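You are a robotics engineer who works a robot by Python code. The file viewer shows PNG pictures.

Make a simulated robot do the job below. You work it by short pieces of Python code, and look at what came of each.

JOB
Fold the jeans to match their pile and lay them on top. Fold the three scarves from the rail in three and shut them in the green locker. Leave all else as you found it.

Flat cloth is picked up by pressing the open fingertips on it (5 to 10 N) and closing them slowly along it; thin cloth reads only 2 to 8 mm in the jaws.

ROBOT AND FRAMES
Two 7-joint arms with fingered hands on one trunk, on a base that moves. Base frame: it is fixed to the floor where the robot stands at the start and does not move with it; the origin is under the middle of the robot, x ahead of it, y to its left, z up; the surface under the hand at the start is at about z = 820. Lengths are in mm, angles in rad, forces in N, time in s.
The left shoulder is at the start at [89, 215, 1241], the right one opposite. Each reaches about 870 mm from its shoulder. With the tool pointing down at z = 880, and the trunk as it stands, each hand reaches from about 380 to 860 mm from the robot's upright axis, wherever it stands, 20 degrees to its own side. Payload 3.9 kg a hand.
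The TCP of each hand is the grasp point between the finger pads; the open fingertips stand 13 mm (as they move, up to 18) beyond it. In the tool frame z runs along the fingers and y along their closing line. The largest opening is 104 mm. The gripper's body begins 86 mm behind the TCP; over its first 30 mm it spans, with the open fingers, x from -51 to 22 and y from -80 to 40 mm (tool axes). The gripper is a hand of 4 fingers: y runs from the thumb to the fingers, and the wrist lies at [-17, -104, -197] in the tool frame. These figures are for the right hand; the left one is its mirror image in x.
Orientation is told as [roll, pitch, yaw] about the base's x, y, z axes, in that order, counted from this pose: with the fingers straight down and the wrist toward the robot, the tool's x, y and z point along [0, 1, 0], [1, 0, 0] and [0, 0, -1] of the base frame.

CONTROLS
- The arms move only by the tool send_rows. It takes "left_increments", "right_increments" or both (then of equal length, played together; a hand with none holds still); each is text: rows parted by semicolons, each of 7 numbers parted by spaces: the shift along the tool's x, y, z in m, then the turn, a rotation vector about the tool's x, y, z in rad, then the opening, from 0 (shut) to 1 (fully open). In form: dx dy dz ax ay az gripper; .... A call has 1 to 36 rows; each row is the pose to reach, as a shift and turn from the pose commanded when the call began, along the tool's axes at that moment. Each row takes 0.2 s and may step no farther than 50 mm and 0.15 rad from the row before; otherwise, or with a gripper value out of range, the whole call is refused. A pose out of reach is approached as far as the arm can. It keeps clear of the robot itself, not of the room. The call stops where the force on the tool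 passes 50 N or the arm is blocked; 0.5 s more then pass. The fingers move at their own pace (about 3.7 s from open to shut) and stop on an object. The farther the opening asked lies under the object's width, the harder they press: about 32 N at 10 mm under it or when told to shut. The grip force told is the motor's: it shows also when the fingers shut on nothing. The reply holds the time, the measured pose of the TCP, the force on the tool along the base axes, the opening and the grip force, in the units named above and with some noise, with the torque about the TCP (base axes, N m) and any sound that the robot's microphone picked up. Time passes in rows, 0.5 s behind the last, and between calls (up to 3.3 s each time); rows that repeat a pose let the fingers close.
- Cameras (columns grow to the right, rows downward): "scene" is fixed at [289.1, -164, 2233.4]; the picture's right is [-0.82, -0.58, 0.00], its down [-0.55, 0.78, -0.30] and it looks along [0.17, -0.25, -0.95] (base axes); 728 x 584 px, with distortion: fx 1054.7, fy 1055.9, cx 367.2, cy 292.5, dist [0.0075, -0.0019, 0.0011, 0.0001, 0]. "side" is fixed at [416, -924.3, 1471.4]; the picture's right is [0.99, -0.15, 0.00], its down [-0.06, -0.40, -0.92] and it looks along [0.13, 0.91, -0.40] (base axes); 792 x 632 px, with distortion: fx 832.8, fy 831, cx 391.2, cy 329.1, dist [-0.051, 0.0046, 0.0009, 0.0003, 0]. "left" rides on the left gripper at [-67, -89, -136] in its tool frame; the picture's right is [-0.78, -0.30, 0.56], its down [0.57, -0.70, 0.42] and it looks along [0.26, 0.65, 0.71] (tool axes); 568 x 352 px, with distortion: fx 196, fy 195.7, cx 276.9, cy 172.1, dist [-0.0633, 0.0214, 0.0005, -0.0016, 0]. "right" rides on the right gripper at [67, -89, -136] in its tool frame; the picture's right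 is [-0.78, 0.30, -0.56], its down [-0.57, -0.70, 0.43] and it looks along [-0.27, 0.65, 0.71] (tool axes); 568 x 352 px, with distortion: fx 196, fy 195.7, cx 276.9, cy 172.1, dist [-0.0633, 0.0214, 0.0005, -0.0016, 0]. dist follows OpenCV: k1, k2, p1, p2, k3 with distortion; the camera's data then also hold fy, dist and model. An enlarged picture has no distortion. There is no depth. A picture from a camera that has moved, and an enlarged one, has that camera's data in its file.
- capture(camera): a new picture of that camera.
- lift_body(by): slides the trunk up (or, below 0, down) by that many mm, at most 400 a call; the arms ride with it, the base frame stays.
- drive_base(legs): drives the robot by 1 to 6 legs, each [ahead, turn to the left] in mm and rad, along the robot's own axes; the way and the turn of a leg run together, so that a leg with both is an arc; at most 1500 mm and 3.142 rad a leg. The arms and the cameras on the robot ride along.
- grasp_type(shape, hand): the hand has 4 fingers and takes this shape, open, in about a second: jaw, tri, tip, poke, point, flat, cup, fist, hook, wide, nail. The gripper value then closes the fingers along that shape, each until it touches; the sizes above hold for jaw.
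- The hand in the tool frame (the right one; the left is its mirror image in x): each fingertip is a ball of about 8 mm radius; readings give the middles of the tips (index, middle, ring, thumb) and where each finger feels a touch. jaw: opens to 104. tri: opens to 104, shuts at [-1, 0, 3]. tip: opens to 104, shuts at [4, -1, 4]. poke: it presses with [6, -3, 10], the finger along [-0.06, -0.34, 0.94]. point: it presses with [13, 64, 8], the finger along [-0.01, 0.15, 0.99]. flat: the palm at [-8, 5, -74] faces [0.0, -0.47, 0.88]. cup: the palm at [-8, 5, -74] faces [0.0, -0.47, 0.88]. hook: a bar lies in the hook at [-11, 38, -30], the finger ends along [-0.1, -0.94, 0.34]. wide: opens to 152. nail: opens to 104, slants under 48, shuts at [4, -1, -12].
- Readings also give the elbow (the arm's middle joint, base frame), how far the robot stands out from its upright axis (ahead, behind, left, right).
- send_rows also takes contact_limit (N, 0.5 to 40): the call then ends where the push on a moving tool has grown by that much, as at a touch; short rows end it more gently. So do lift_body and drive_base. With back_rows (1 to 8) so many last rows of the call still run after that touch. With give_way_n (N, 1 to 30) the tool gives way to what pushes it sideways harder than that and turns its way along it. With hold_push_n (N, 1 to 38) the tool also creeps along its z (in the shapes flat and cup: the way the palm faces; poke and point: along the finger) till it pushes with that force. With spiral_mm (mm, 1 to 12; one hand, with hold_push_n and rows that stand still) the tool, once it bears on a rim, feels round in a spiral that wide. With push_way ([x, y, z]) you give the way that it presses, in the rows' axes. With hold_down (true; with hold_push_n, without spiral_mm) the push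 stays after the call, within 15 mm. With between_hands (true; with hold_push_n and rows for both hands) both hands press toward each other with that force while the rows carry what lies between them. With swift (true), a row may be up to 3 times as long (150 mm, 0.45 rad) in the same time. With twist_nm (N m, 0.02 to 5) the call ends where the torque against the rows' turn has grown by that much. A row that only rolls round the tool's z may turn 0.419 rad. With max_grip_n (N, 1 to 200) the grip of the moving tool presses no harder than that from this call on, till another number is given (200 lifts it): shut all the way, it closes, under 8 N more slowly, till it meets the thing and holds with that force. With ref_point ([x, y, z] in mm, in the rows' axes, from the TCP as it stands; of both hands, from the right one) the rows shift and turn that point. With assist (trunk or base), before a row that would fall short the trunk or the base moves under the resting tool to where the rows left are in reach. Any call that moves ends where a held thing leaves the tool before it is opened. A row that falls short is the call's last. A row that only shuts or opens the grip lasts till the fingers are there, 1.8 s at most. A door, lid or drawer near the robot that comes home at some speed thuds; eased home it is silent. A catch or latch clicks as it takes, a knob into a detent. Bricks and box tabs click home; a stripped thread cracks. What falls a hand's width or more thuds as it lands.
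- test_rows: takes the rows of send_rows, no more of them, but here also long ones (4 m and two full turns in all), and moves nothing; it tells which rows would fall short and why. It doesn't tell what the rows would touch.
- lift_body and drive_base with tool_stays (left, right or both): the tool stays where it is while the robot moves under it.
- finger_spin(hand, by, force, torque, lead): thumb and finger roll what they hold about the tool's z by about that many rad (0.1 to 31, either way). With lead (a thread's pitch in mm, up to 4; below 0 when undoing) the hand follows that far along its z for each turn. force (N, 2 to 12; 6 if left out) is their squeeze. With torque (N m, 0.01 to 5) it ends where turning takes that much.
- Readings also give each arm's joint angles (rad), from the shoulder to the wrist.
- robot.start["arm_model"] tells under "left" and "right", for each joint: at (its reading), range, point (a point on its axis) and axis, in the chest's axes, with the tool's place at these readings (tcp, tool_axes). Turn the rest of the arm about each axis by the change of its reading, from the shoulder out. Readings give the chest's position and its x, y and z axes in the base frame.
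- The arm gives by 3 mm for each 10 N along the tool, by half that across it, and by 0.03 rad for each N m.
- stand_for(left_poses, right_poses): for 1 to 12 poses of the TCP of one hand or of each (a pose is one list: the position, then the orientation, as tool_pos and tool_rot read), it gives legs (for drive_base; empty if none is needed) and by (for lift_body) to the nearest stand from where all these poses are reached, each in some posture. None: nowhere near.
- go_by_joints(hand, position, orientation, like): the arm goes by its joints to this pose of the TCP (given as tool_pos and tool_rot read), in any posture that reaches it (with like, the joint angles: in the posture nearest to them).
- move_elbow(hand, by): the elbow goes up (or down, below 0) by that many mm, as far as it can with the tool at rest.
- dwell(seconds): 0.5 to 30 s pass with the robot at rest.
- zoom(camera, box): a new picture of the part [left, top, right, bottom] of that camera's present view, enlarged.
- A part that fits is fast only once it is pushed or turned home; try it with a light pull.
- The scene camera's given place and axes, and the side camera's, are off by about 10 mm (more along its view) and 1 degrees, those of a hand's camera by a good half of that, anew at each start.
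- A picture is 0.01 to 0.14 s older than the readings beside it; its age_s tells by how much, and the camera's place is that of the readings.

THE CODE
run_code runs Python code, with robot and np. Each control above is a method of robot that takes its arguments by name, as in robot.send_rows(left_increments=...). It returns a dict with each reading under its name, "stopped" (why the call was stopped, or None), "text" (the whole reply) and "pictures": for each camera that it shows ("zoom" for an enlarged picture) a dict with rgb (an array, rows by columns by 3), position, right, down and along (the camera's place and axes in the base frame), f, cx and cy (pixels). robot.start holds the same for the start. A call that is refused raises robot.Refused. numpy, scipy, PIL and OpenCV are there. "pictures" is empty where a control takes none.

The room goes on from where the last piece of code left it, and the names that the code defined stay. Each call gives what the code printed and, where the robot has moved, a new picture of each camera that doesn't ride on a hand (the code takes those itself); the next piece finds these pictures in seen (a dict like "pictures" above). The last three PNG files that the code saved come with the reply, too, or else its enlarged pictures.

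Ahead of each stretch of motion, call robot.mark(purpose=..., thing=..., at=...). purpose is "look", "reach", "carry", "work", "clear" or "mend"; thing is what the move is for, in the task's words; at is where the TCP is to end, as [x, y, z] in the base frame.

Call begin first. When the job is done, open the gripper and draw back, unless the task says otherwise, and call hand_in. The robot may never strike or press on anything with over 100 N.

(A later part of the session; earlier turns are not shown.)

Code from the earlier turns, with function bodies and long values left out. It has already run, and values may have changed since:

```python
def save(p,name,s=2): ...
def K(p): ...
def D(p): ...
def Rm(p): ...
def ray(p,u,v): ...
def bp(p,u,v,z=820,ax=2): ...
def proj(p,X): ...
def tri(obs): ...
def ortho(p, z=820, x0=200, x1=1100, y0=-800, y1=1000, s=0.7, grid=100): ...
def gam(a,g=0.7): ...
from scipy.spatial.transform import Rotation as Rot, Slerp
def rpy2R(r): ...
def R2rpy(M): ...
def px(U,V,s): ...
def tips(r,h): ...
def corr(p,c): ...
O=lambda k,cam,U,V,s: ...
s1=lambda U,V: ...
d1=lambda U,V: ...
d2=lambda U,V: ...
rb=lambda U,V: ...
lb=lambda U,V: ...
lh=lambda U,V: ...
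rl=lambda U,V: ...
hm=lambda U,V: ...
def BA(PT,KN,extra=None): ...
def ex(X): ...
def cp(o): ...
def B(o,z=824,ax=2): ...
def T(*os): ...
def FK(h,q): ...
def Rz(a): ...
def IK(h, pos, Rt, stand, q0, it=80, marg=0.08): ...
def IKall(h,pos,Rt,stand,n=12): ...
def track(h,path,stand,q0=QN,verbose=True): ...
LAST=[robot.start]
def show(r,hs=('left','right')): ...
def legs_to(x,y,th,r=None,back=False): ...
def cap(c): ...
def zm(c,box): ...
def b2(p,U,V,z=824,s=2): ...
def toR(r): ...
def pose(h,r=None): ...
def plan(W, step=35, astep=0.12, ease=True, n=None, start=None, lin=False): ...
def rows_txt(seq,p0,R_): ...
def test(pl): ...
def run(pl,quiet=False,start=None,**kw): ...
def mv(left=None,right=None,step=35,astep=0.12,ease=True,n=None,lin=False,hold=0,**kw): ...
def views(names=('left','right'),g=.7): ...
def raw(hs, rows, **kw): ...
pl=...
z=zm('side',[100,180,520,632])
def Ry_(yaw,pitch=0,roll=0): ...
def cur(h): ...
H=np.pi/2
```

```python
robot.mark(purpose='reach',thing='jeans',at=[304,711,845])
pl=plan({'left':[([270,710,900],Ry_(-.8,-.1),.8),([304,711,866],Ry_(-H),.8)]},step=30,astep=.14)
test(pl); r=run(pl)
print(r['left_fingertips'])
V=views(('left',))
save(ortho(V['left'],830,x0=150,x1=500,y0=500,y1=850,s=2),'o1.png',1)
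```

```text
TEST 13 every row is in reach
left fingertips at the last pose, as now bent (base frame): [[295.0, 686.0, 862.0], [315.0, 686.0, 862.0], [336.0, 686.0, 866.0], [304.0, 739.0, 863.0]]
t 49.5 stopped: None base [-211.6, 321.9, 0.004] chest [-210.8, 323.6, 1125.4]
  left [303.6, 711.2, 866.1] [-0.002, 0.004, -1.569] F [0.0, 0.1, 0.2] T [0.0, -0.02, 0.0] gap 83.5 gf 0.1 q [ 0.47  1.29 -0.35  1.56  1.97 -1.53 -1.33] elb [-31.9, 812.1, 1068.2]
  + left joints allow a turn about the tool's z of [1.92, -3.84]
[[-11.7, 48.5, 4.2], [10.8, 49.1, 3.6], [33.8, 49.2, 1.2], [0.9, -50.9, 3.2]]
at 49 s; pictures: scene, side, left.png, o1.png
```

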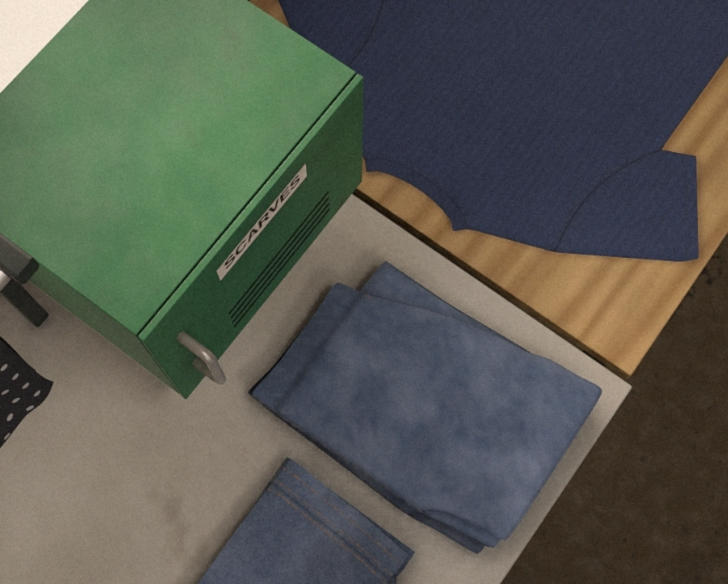

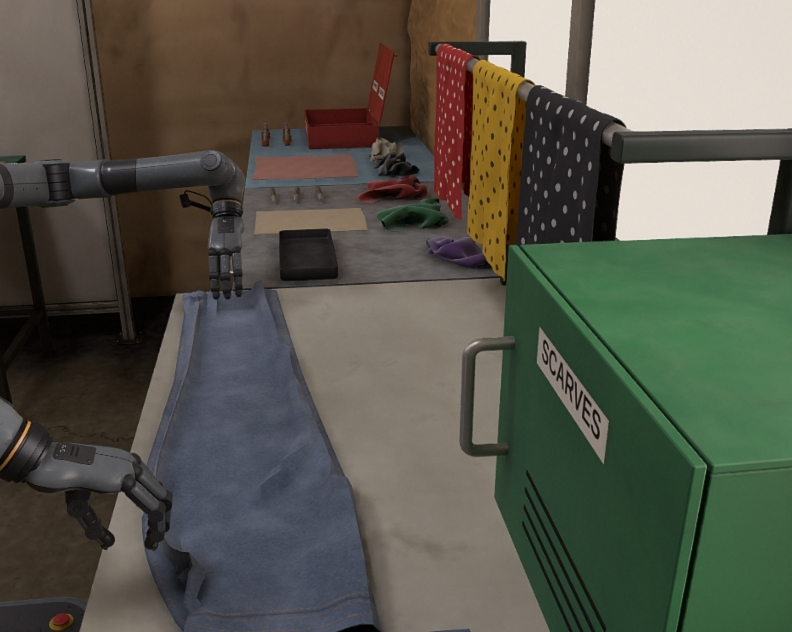

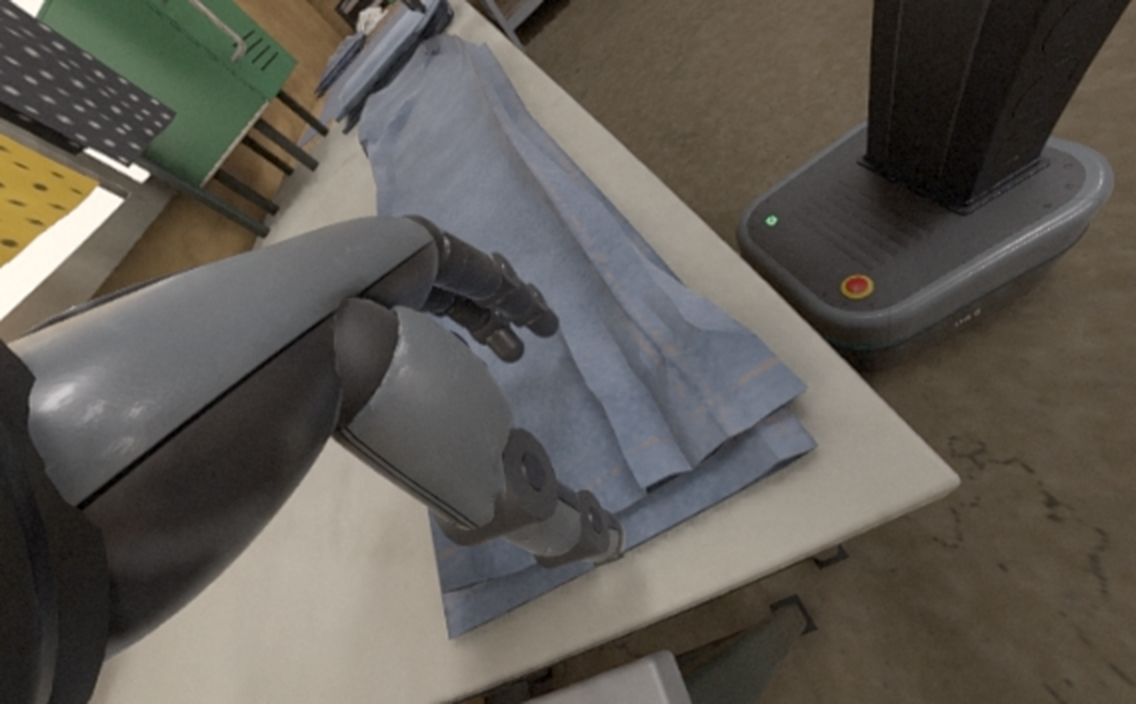

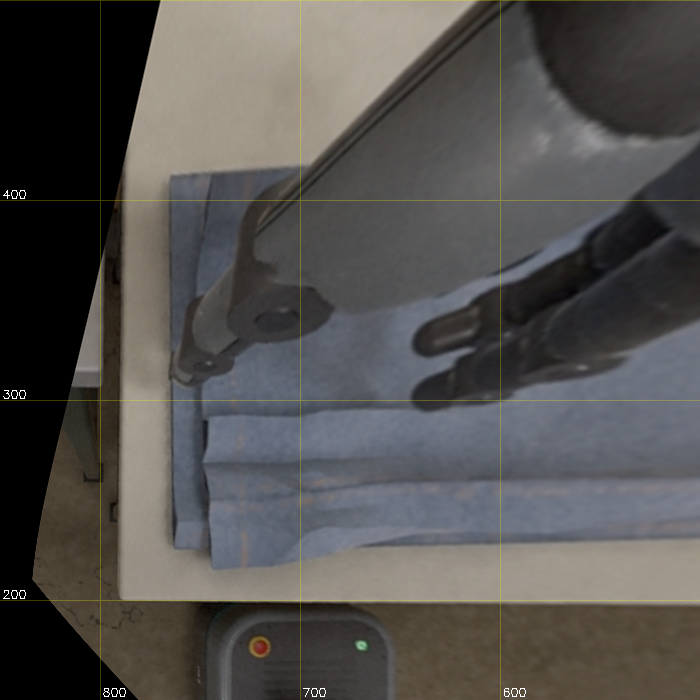

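```python
def rel(h,p,Rt,g):
    p0,R_=pose(h);return list(np.r_[R_.T@(np.array(p,float)-p0)/1000,Rot.from_matrix(R_.T@Rt).as_rotvec(),g])
a=rel('left',[304,706,850],Ry_(-H,-.04),.8)
r=raw(('left',),[[*(np.array(a[:6])*.6),.8]]+[a]*6,hold_push_n=8)
```

```text
t 51.0 stopped: None base [-211.7, 321.9, 0.004] chest [-211.5, 323.1, 1125.5]
  left [304.6, 705.6, 838.9] [0.01, -0.037, -1.567] F [-0.7, 0.6, 7.5] T [0.26, -0.05, 0.03] gap 83.5 gf 0.1 q [ 0.44  1.24 -0.35  1.53  1.96 -1.5  -1.38] elb [-32.1, 809.1, 1053.1]
  + left_mean force [-0.16, 0.27, 4.43]
  + right_mean force [0.38, -0.34, 0.65]
  + left joints allow a turn about the tool's z of [1.92, -3.84]
at 51 s; pictures: scene, side
```

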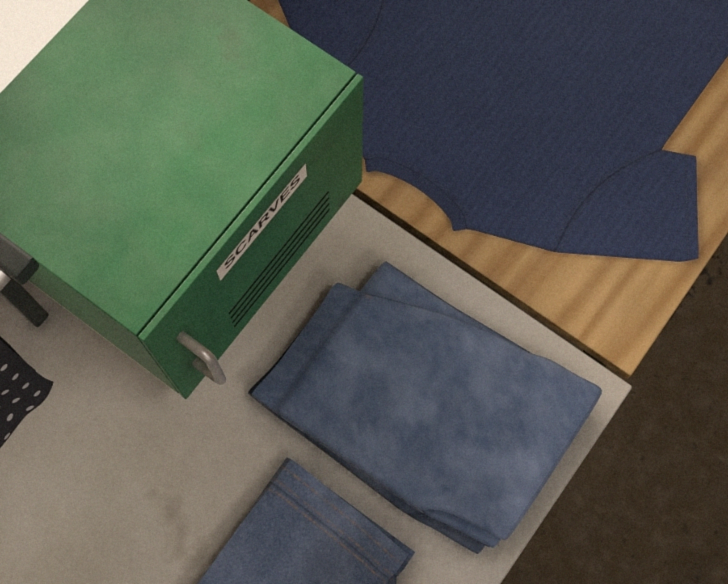

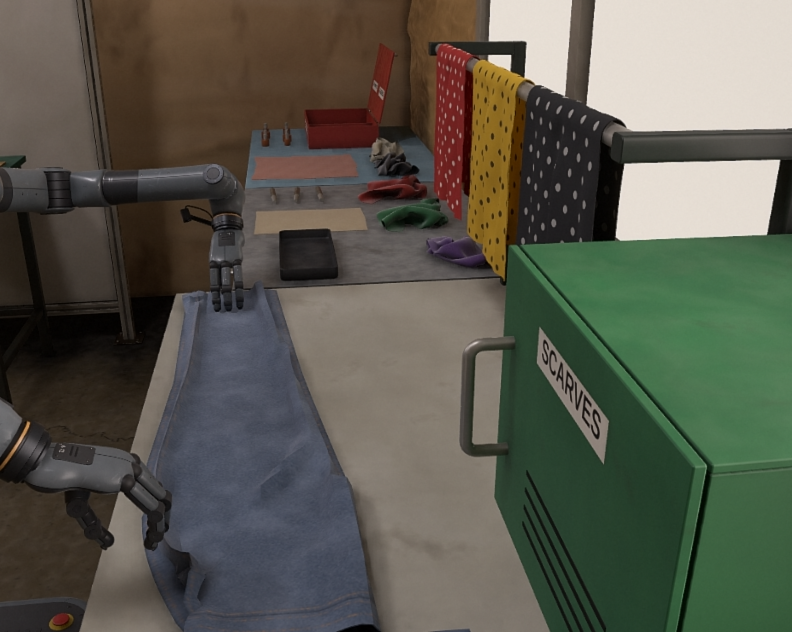

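```python
robot.mark(purpose='work',thing='jeans',at=[304,672,839])
def close_rows(g0,shift,n=None,rx=0.0,tilt=0.0):
    n=n or int(np.ceil(g0*104/5.0));rows=[]
    for i in range(1,n+4):
        f=min(1,i/n);fs=min(1,max(0,(i-1)/n))
        rows.append([0,shift*fs/1000*np.cos(tilt),shift*fs/1000*np.sin(tilt),rx*min(1,i/3),0,0,max(0,g0*(1-f))])
    return rows
r=raw(('left',),close_rows(.8,33,rx=0.025,tilt=.037),hold_push_n=8)
print(r['left_fingertips'])
V=views(('left',))
z=zm('side',[150,240,320,380]);save(gam(z['rgb']),'z.png',1.2)
```

```text
t 55.2 stopped: None base [-211.7, 321.9, 0.004] chest [-211.5, 323.4, 1125.4]
  left [304.3, 673.9, 839.6] [0.009, -0.014, -1.567] F [-0.6, 2.9, 8.7] T [-0.09, 0.03, 0.0] gap 9.6 gf 32.1 q [ 0.44  1.23 -0.37  1.63  1.92 -1.45 -1.28] elb [-30.9, 807.0, 1049.9]
  + left_mean force [-0.55, 2.84, 8.77]
  + right_mean force [0.36, -0.36, 0.57]
  + left joints allow a turn about the tool's z of [2.094, -3.665]
[[-7.1, 13.2, 4.1], [10.9, 11.8, 2.6], [29.8, 7.7, 0.0], [-2.0, -4.2, -1.0]]
at 55 s; pictures: scene, side, left.png, z.png
```

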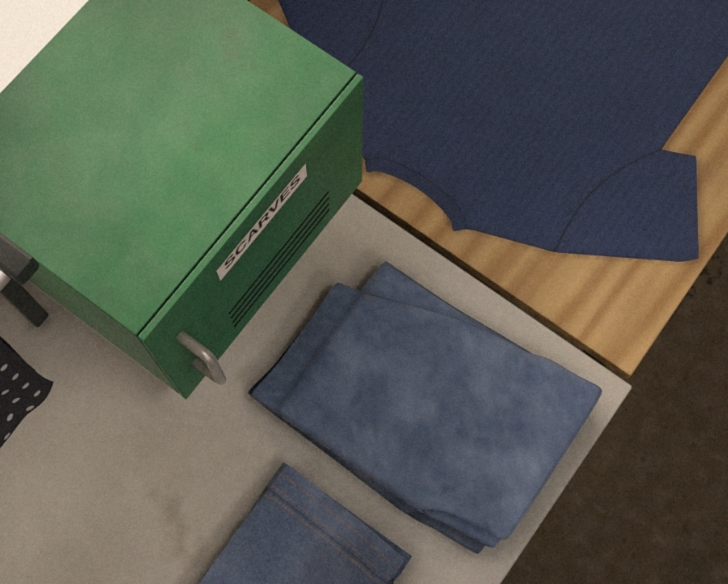

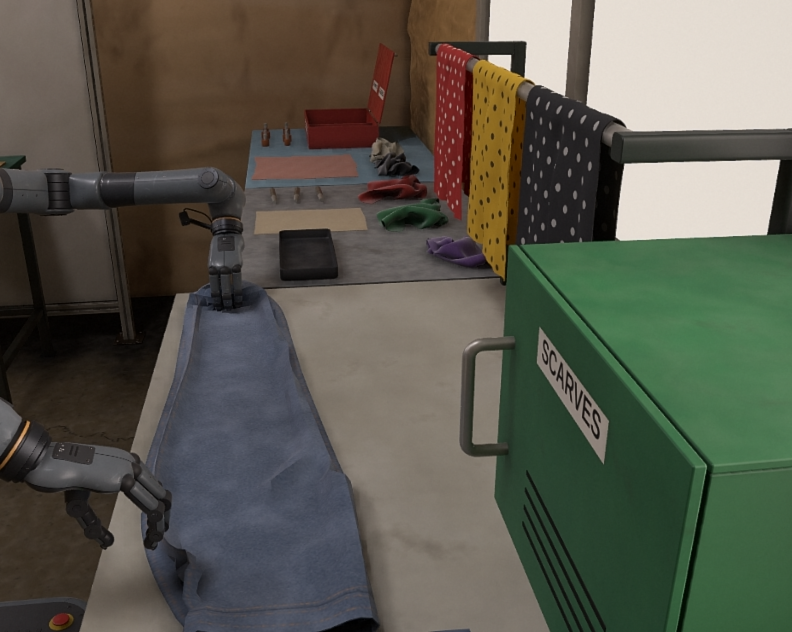

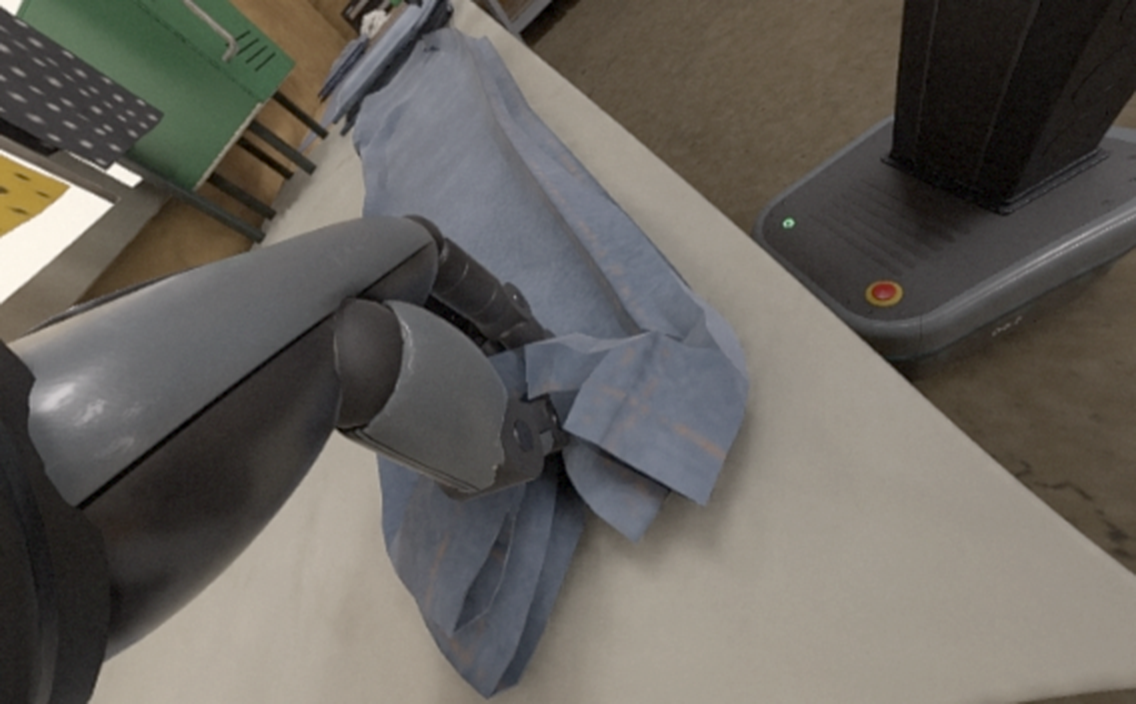

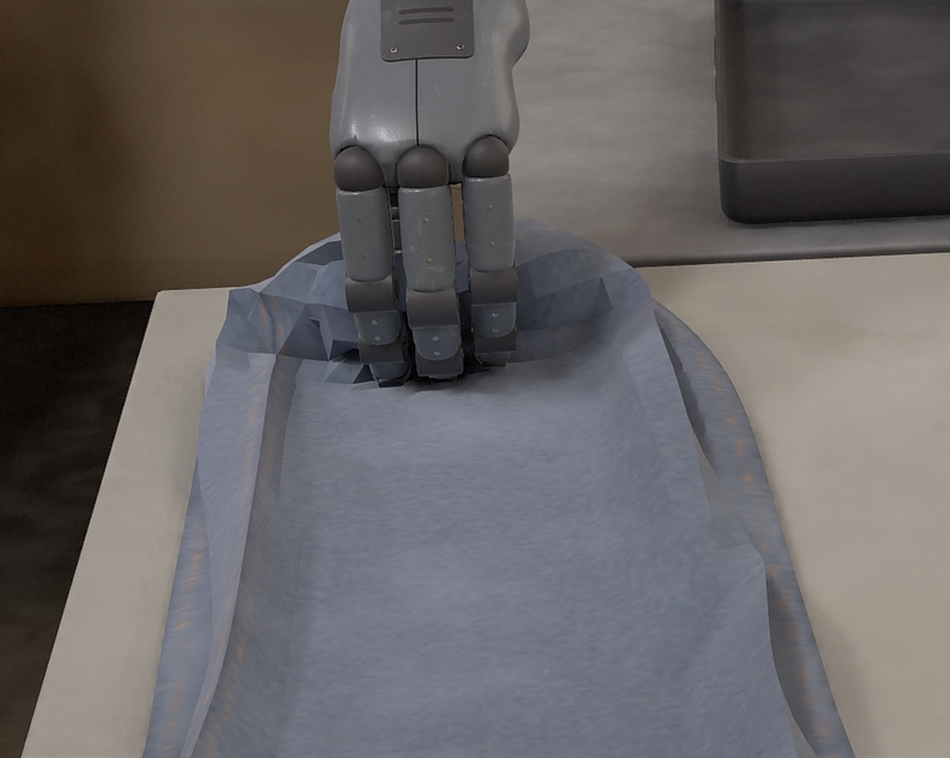

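```python
robot.mark(purpose='work',thing='jeans',at=[310,250,905])
pl=plan({'left':[([304,668,880],Ry_(-H),0),([305,615,960],Ry_(-H),0),([306,530,1015],Ry_(-H),0),([308,430,1022],Ry_(-H,.1),0),([309,325,978],Ry_(-H,.25),0),([310,255,910],Ry_(-H,.4),0)]},step=30)
test(pl); r=run(pl)
V=views()
z=zm('side',[100,230,420,560]);save(gam(z['rgb']),'z.png',1.3)
```

```text
TEST 20 every row is in reach
left fingertips at the last pose, as now bent (base frame): [[301.0, 243.0, 897.0], [320.0, 244.0, 898.0], [339.0, 246.0, 902.0], [308.0, 257.0, 908.0]]
t 59.7 stopped: None base [-211.6, 321.9, 0.004] chest [-210.6, 323.5, 1123.0]
  left [309.2, 253.5, 905.6] [-0.002, 0.399, -1.574] F [0.1, 0.6, -1.0] T [-0.05, 0.01, 0.02] gap 5.8 gf 32.2 q [ 1.29  0.46 -1.06  1.62  1.42 -1.5  -0.23] elb [160.9, 581.0, 1080.0]
  + left joints allow a turn about the tool's z of [1.222, -2.618]
at 60 s; pictures: scene, side, left.png, right.png, z.png
```

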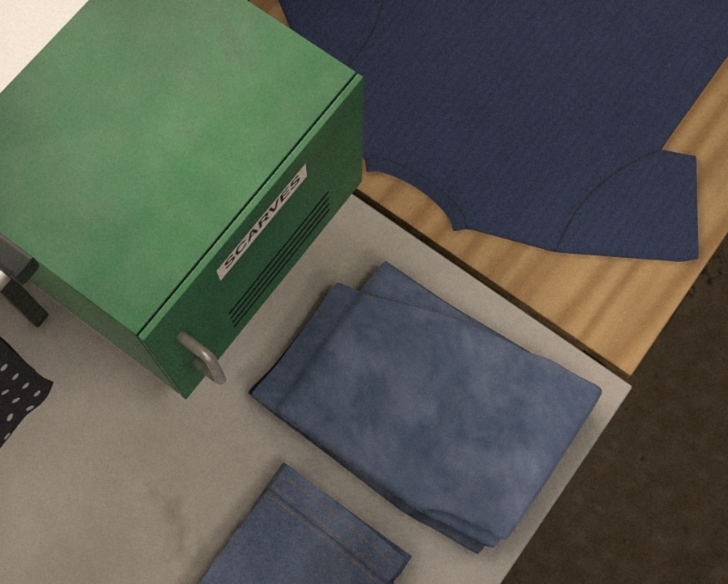

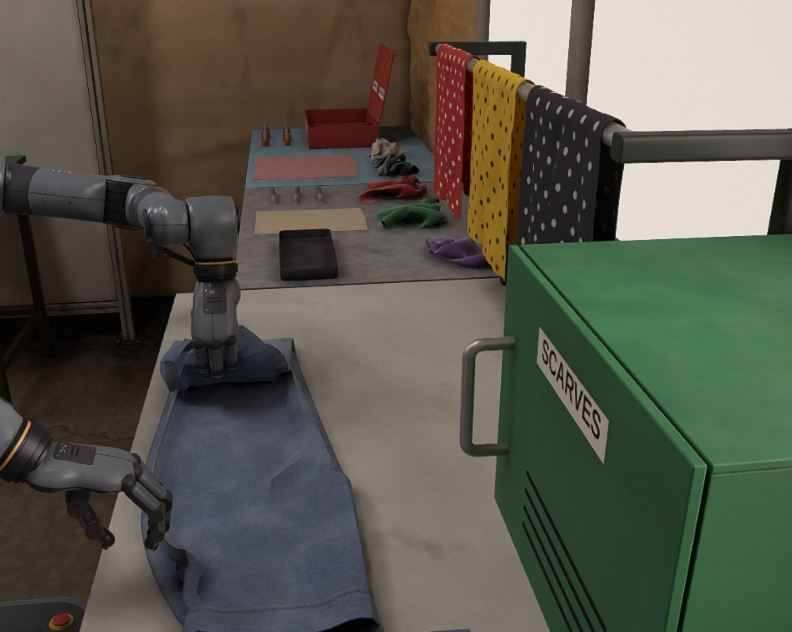

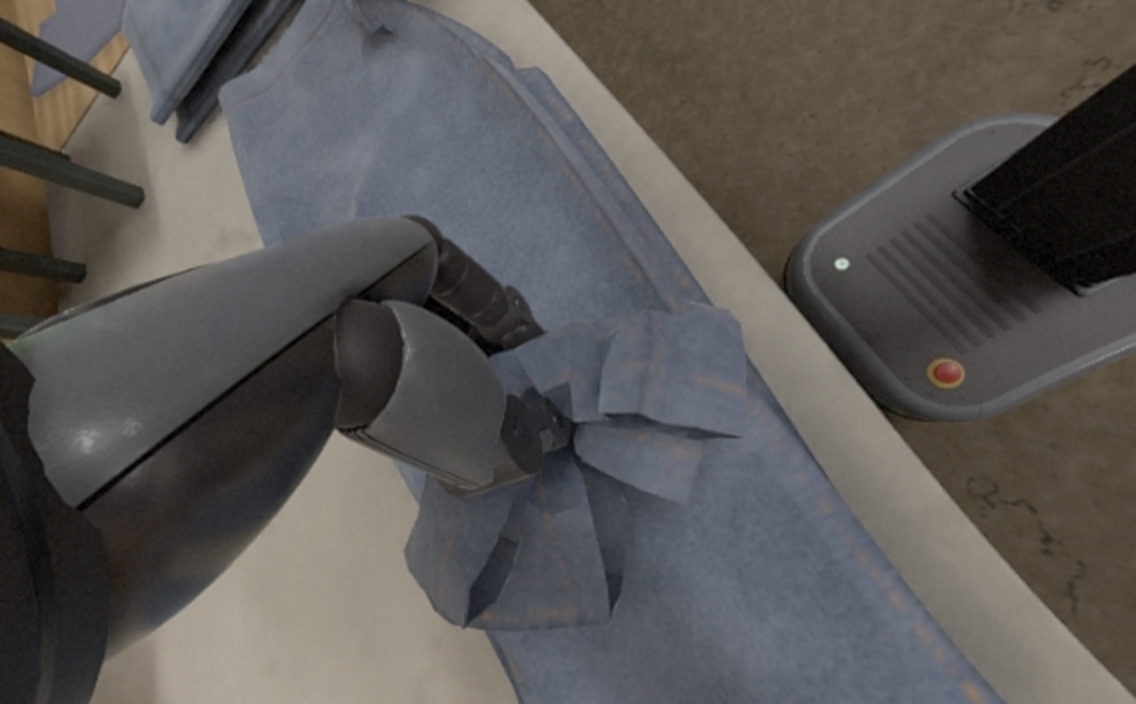

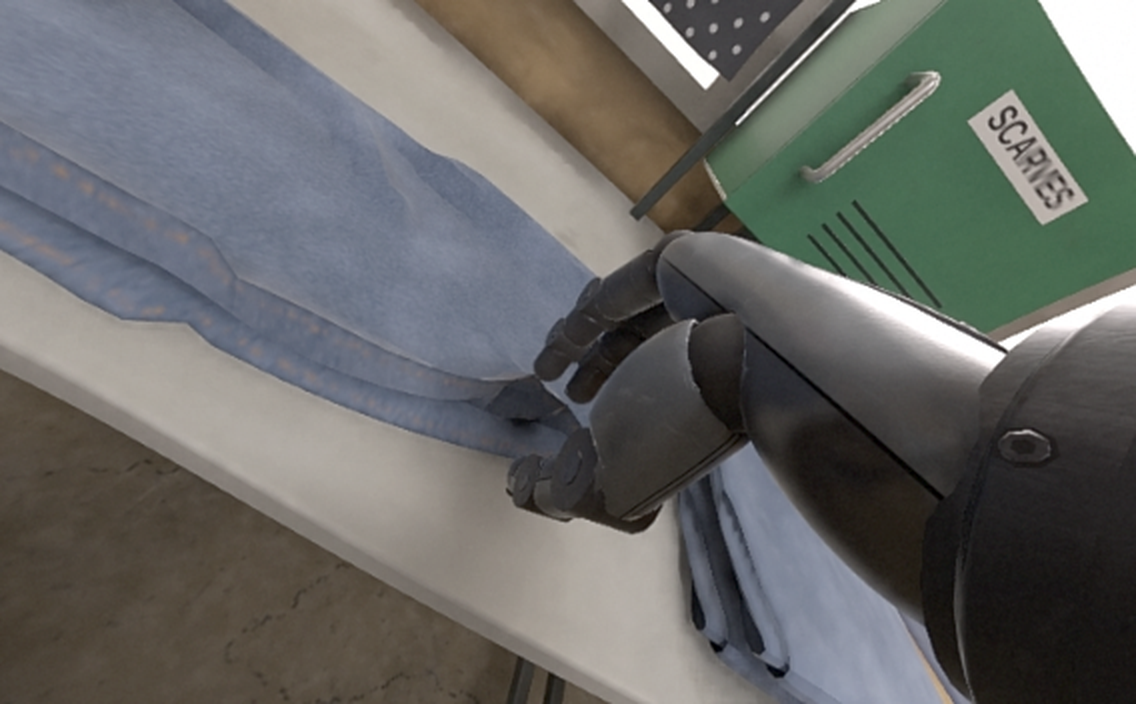

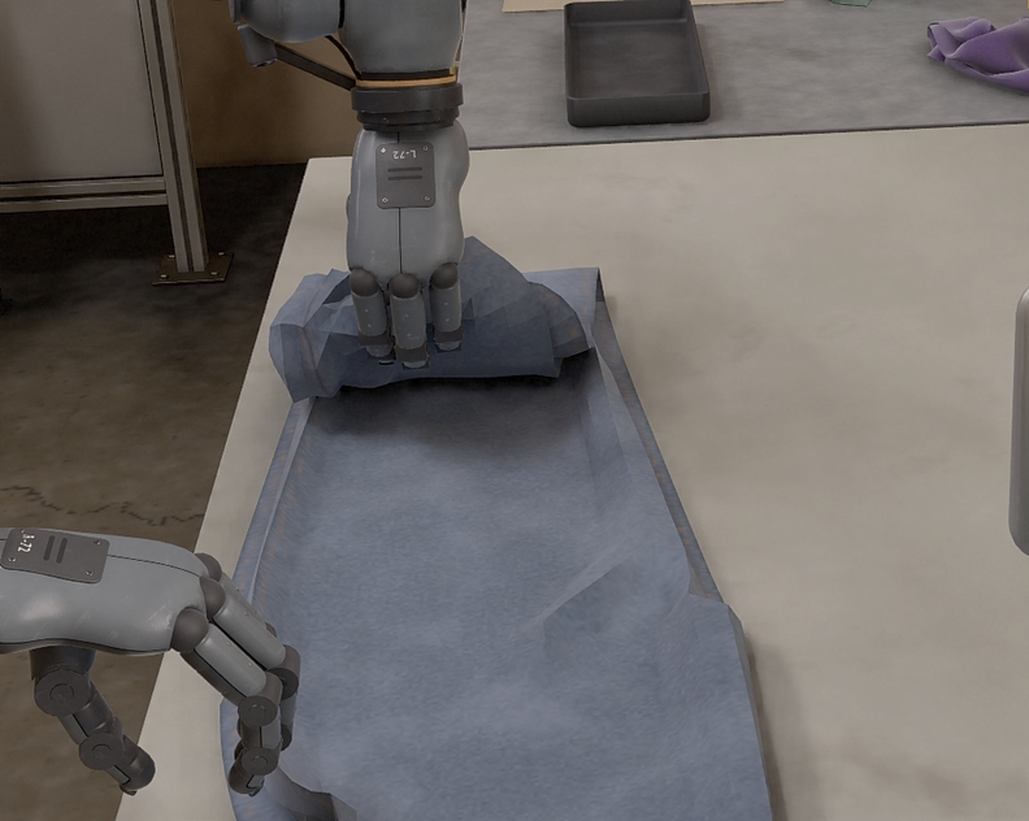

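```python
print('fold apex',[bp(z,*px(598,268,1.3),zz).round() for zz in (835,845,855)])
r=mv(left=[([311,228,880],Ry_(-H,.45),0),([312,215,866],Ry_(-H,.45),0)],step=18)
robot.mark(purpose='clear',thing='jeans',at=[312,100,900])
p0,R_=pose('left')
pl=plan({'left':[([312,200,867],Ry_(-H,.35),.45),([312,165,868],Ry_(-H,.15),.45),([312,125,870],Ry_(-H,0),.45),([312,100,880],Ry_(-H,-.05),.45),([312,95,925],Ry_(-H,-.05),.45)]},step=14)
pl['left']=[(p0,R_,.45)]+pl['left']
test(pl);r=run(pl)
V=views(('left',))
z=zm('side',[100,230,420,560]);save(gam(z['rgb']),'z.png',1.3)
```

```text
fold apex [array([434., 486., 835.]), array([433., 464., 845.]), array([433., 442., 855.])]
t 61.5 stopped: None base [-211.6, 321.9, 0.004] chest [-210.6, 323.5, 1123.0]
  left [311.8, 215.7, 865.6] [-0.009, 0.451, -1.576] F [-0.3, 1.2, -0.2] T [-0.06, -0.06, 0.02] gap 5.8 gf 31.4 q [ 1.32  0.3  -1.14  1.43  1.36 -1.46 -0.24] elb [161.0, 534.0, 1071.0]
  + left joints allow a turn about the tool's z of [0.873, -2.269]
TEST 15 every row is in reach
left fingertips at the last pose, as now bent (base frame): [[303.0, 81.0, 922.0], [322.0, 82.0, 922.0], [341.0, 89.0, 925.0], [311.0, 99.0, 925.0]]
t 66.0 stopped: None base [-211.6, 321.9, 0.004] chest [-210.8, 323.4, 1125.6]
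  left [311.7, 94.4, 925.8] [0.003, -0.051, -1.569] F [-0.2, 0.1, -0.2] T [-0.03, -0.03, 0.01] gap 46.3 gf 0.1 q [ 1.26  0.19 -0.97  1.4   1.36 -1.14 -0.28] elb [155.1, 509.9, 1056.0]
  + left joints allow a turn about the tool's z of [0.698, -2.094]
at 66 s; pictures: scene, side, left.png, z.png
```

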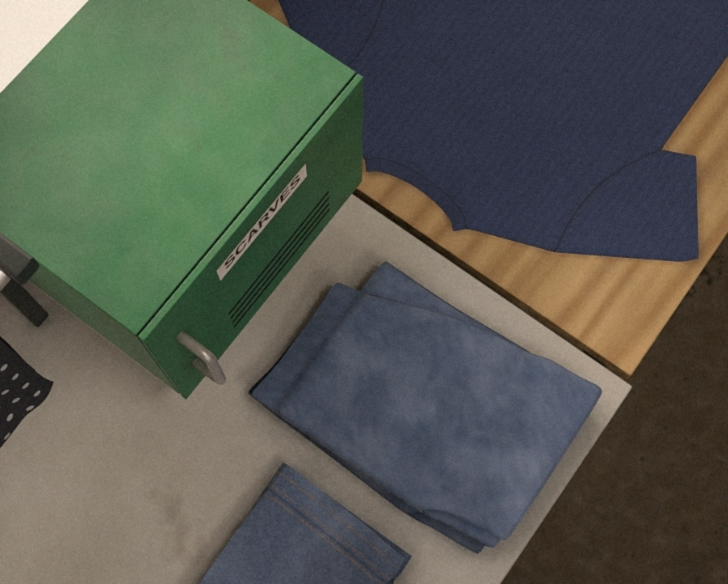

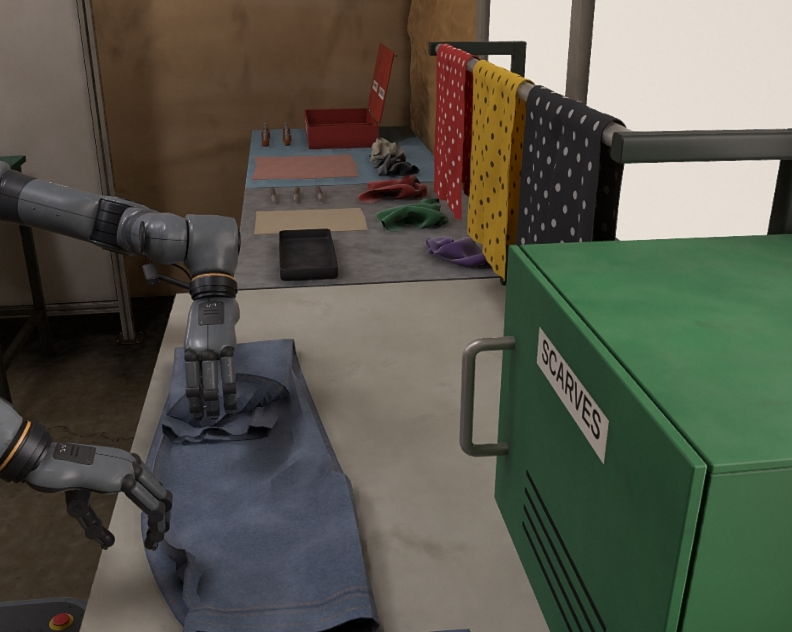

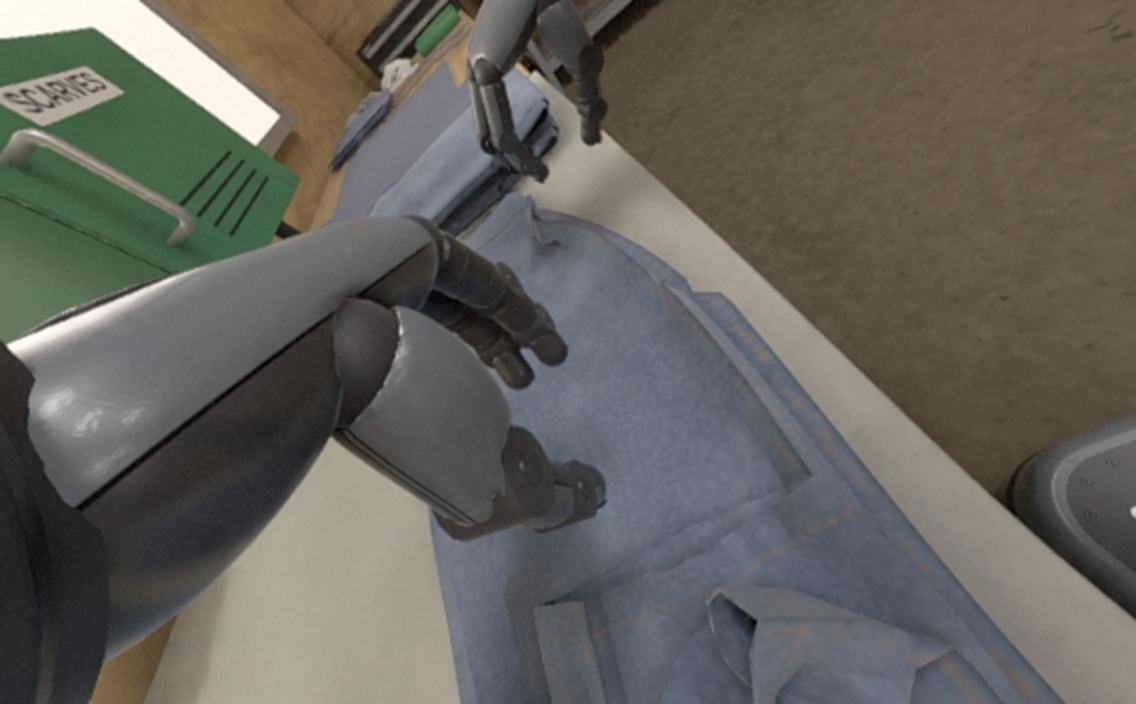

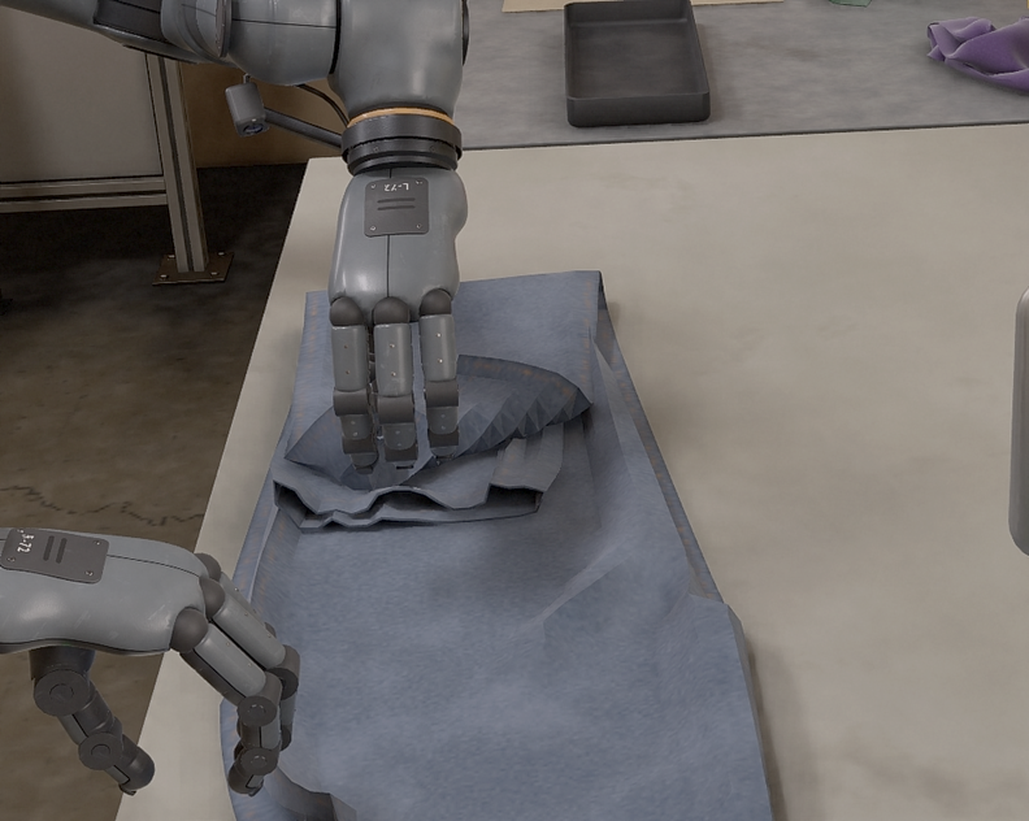

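```python
z2=zm('side',[140,330,320,470]);save(gam(z2['rgb']),'z.png',1.4)
z3=zm('left',[240,200,568,352]);save(gam(z3['rgb']),'z3.png',2)
print([bp(z,*px(u,v,1.3),848).round() for u,v in [(275,482),(538,492),(590,402),(450,357),(288,458),(400,480)]])
print([b2(V['left'],u,v,848) for u,v in [(812,476),(535,606),(710,598),(950,648)]])
```

```text
[array([231., 176., 848.]), array([386., 140., 848.]), array([420., 249., 848.]), array([330., 327., 848.]), array([235., 204., 848.]), array([305., 167., 848.])]
[array([240., 144., 848.]), array([395., 141., 848.]), array([304., 168., 848.]), array([239., 206., 848.])]
at 66 s; pictures: z.png, z3.png
```

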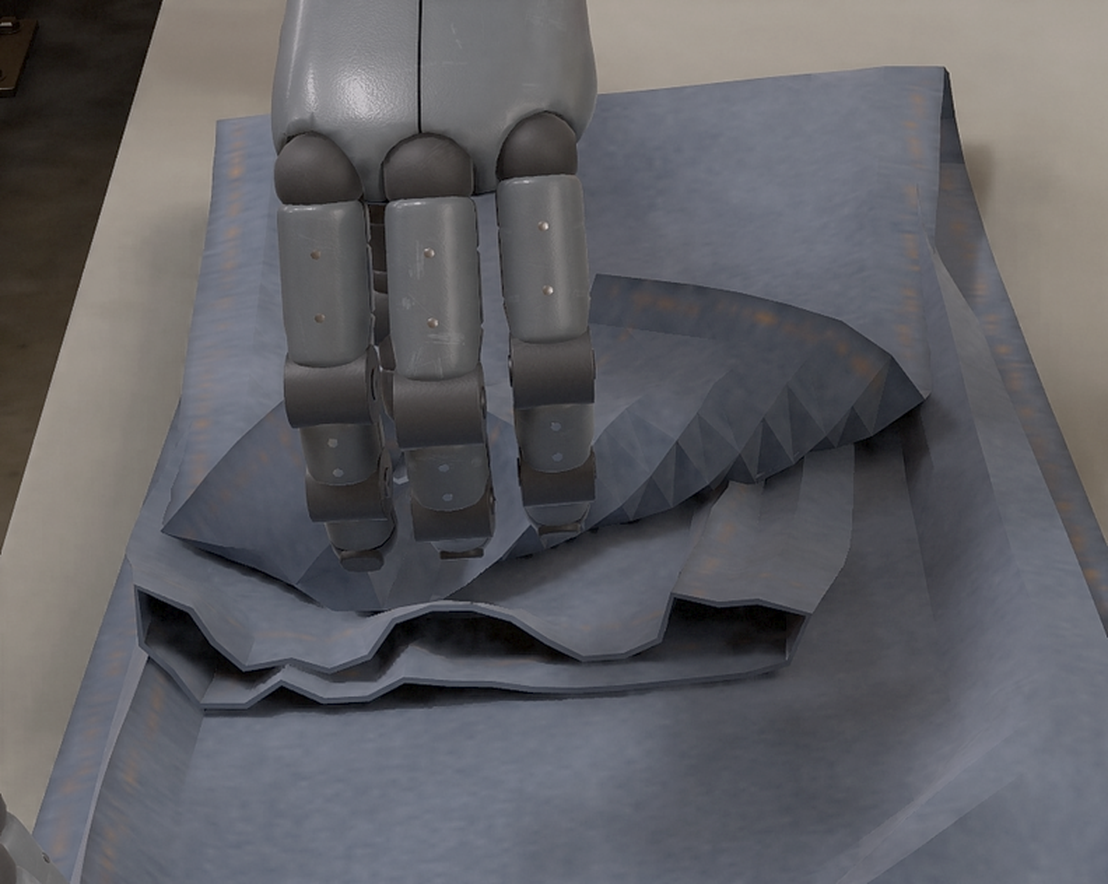

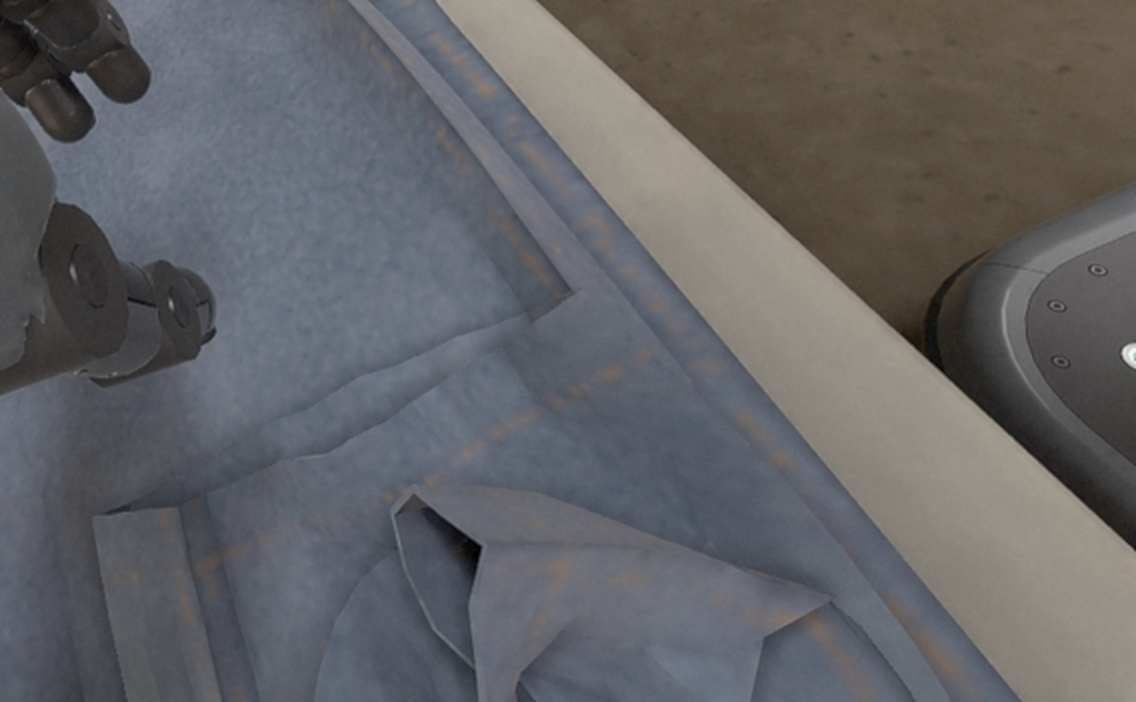

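```python
robot.mark(purpose='mend',thing='jeans',at=[315,70,900])
pl=plan({'left':[([314,230,935],Ry_(-1.0),1),([315,335,895],Ry_(-.5),1),([315,340,866],Ry_(-.45),1)]},step=35,astep=.14)
pl2=plan({'left':[([315,290,858],Ry_(-.45),1),([315,180,858],Ry_(-.45),1),([315,85,858],Ry_(-.45),1),([315,70,905],Ry_(-.45),1)]},step=20,start={'left':pl['left'][-1][:2]})
pl['left']+=pl2['left']
test(pl);r=run(pl)
V=views(('left',))
z2=zm('side',[130,320,350,500]);save(gam(z2['rgb']),'z.png',1.4)
```

```text
TEST 27 every row is in reach
left fingertips at the last pose, as now bent (base frame): [[338.0, 48.0, 901.0], [348.0, 66.0, 901.0], [358.0, 85.0, 905.0], [285.0, 84.0, 902.0]]
t 71.7 stopped: None base [-211.6, 321.9, 0.004] chest [-211.0, 323.4, 1124.7]
  left [314.7, 70.2, 905.3] [0.003, -0.005, -0.45] F [0.0, 0.1, -0.5] T [-0.04, -0.03, 0.0] gap 101.8 gf 0.1 q [ 1.23  0.   -1.13  1.42  0.56 -1.41  1.09] elb [136.2, 462.0, 1030.9]
  + left joints allow a turn about the tool's z of [1.571, -0.698]
at 72 s; pictures: scene, side, left.png, z.png
```

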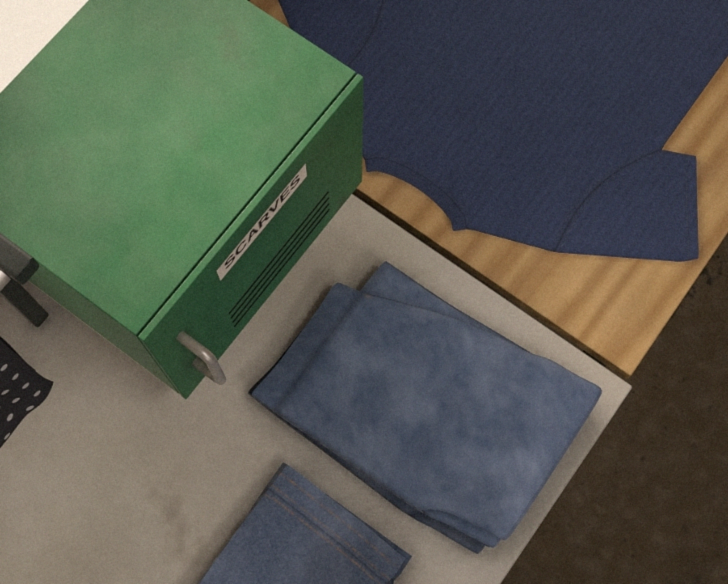

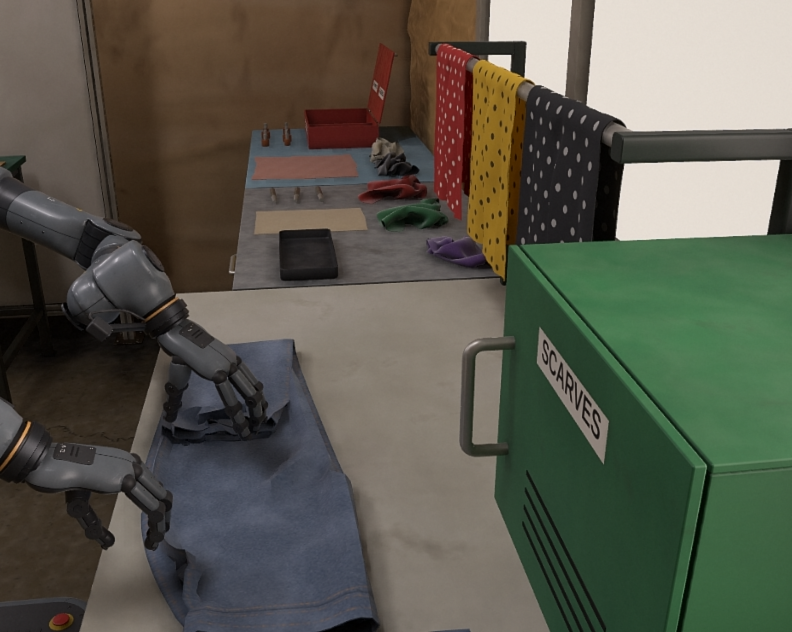

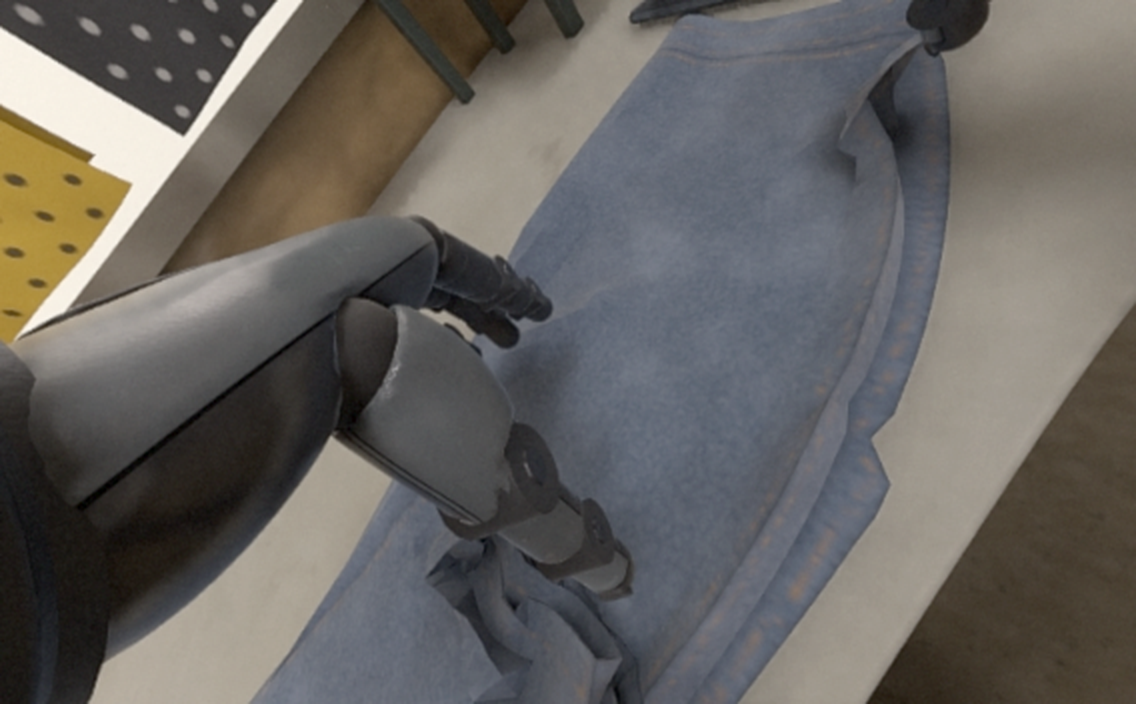

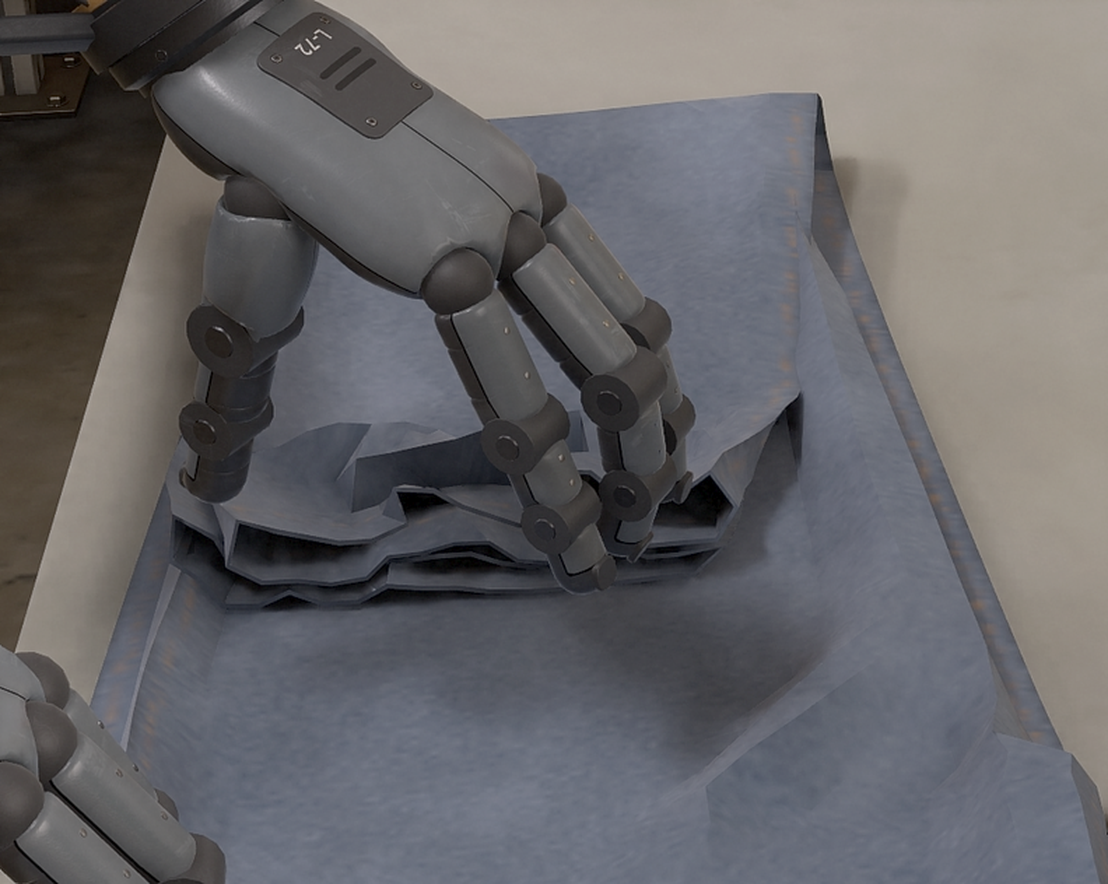

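```python
robot.mark(purpose='reach',thing='jeans',at=[402,-213,845])
r=show(robot.drive_base(legs=[[122,0]]))
pl=plan({'left':[([440,330,960],Ry_(-.45),1),([440,620,940],Ry_(-.45),1)],'right':[([385,-190,905],Ry_(.8),.7),([402,-213,872],Ry_(H,-.02),.7)]},step=42,astep=.14)
test(pl);r=run(pl)
print(r['right_fingertips'])
V=views(('right',))
save(ortho(V['right'],835,x0=200,x1=560,y0=-340,y1=20,s=2),'o1.png',1)
```

```text
t 73.5 stopped: None base [-91.3, 326.7, 0.001] chest [-91.1, 323.8, 1124.6]
  left [434.9, 70.8, 905.4] [0.003, -0.005, -0.45] F [-0.3, 0.0, -0.1] T [0.0, -0.05, 0.01] gap 101.8 gf 0.0 q [ 1.23  0.01 -1.13  1.42  0.56 -1.41  1.09] elb [255.9, 462.0, 1031.0]
  right [355.1, -145.4, 895.5] [-0.004, -0.202, 0.056] F [0.2, -0.2, 0.6] T [0.01, 0.07, 0.04] gap 37.7 gf 0.1 q [-0.85  1.24  0.6   2.26  1.1  -0.67  0.31] elb [-137.0, -165.1, 1086.0]
TEST 15 every row is in reach
left fingertips at the last pose, as now bent (base frame): [[488.0, 584.0, 937.0], [498.0, 605.0, 935.0], [510.0, 626.0, 939.0], [386.0, 647.0, 939.0]]
right fingertips at the last pose, as now bent (base frame): [[393.0, -187.0, 868.0], [413.0, -187.0, 868.0], [434.0, -187.0, 871.0], [402.0, -240.0, 868.0]]
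t 77.0 stopped: None base [-91.3, 326.7, 0.001] chest [-90.4, 323.8, 1124.6]
  left [440.3, 620.1, 939.6] [-0.004, 0.002, -0.448] F [-0.2, -0.1, 0.4] T [0.04, -0.01, 0.01] gap 101.8 gf 0.1 q [ 0.19  1.29 -0.09  2.19  1.25 -1.18  0.26] elb [42.0, 821.8, 1051.0]
  right [402.5, -212.9, 871.5] [0.0, -0.023, 1.574] F [0.1, -0.1, 0.6] T [-0.03, 0.0, 0.01] gap 70.6 gf 0.0 q [ 0.56  1.26 -0.25  1.04  1.89 -1.84 -1.7 ] elb [107.0, -158.0, 1071.1]
  + left joints allow a turn about the tool's z of [3.316, -2.443]
  + right joints allow a turn about the tool's z of [1.571, -1.396]
[[10.7, 42.9, 4.0], [-10.7, 44.2, 4.5], [-33.3, 43.4, 1.0], [0.3, -44.7, 3.4]]
at 77 s; pictures: scene, side, right.png, o1.png
```

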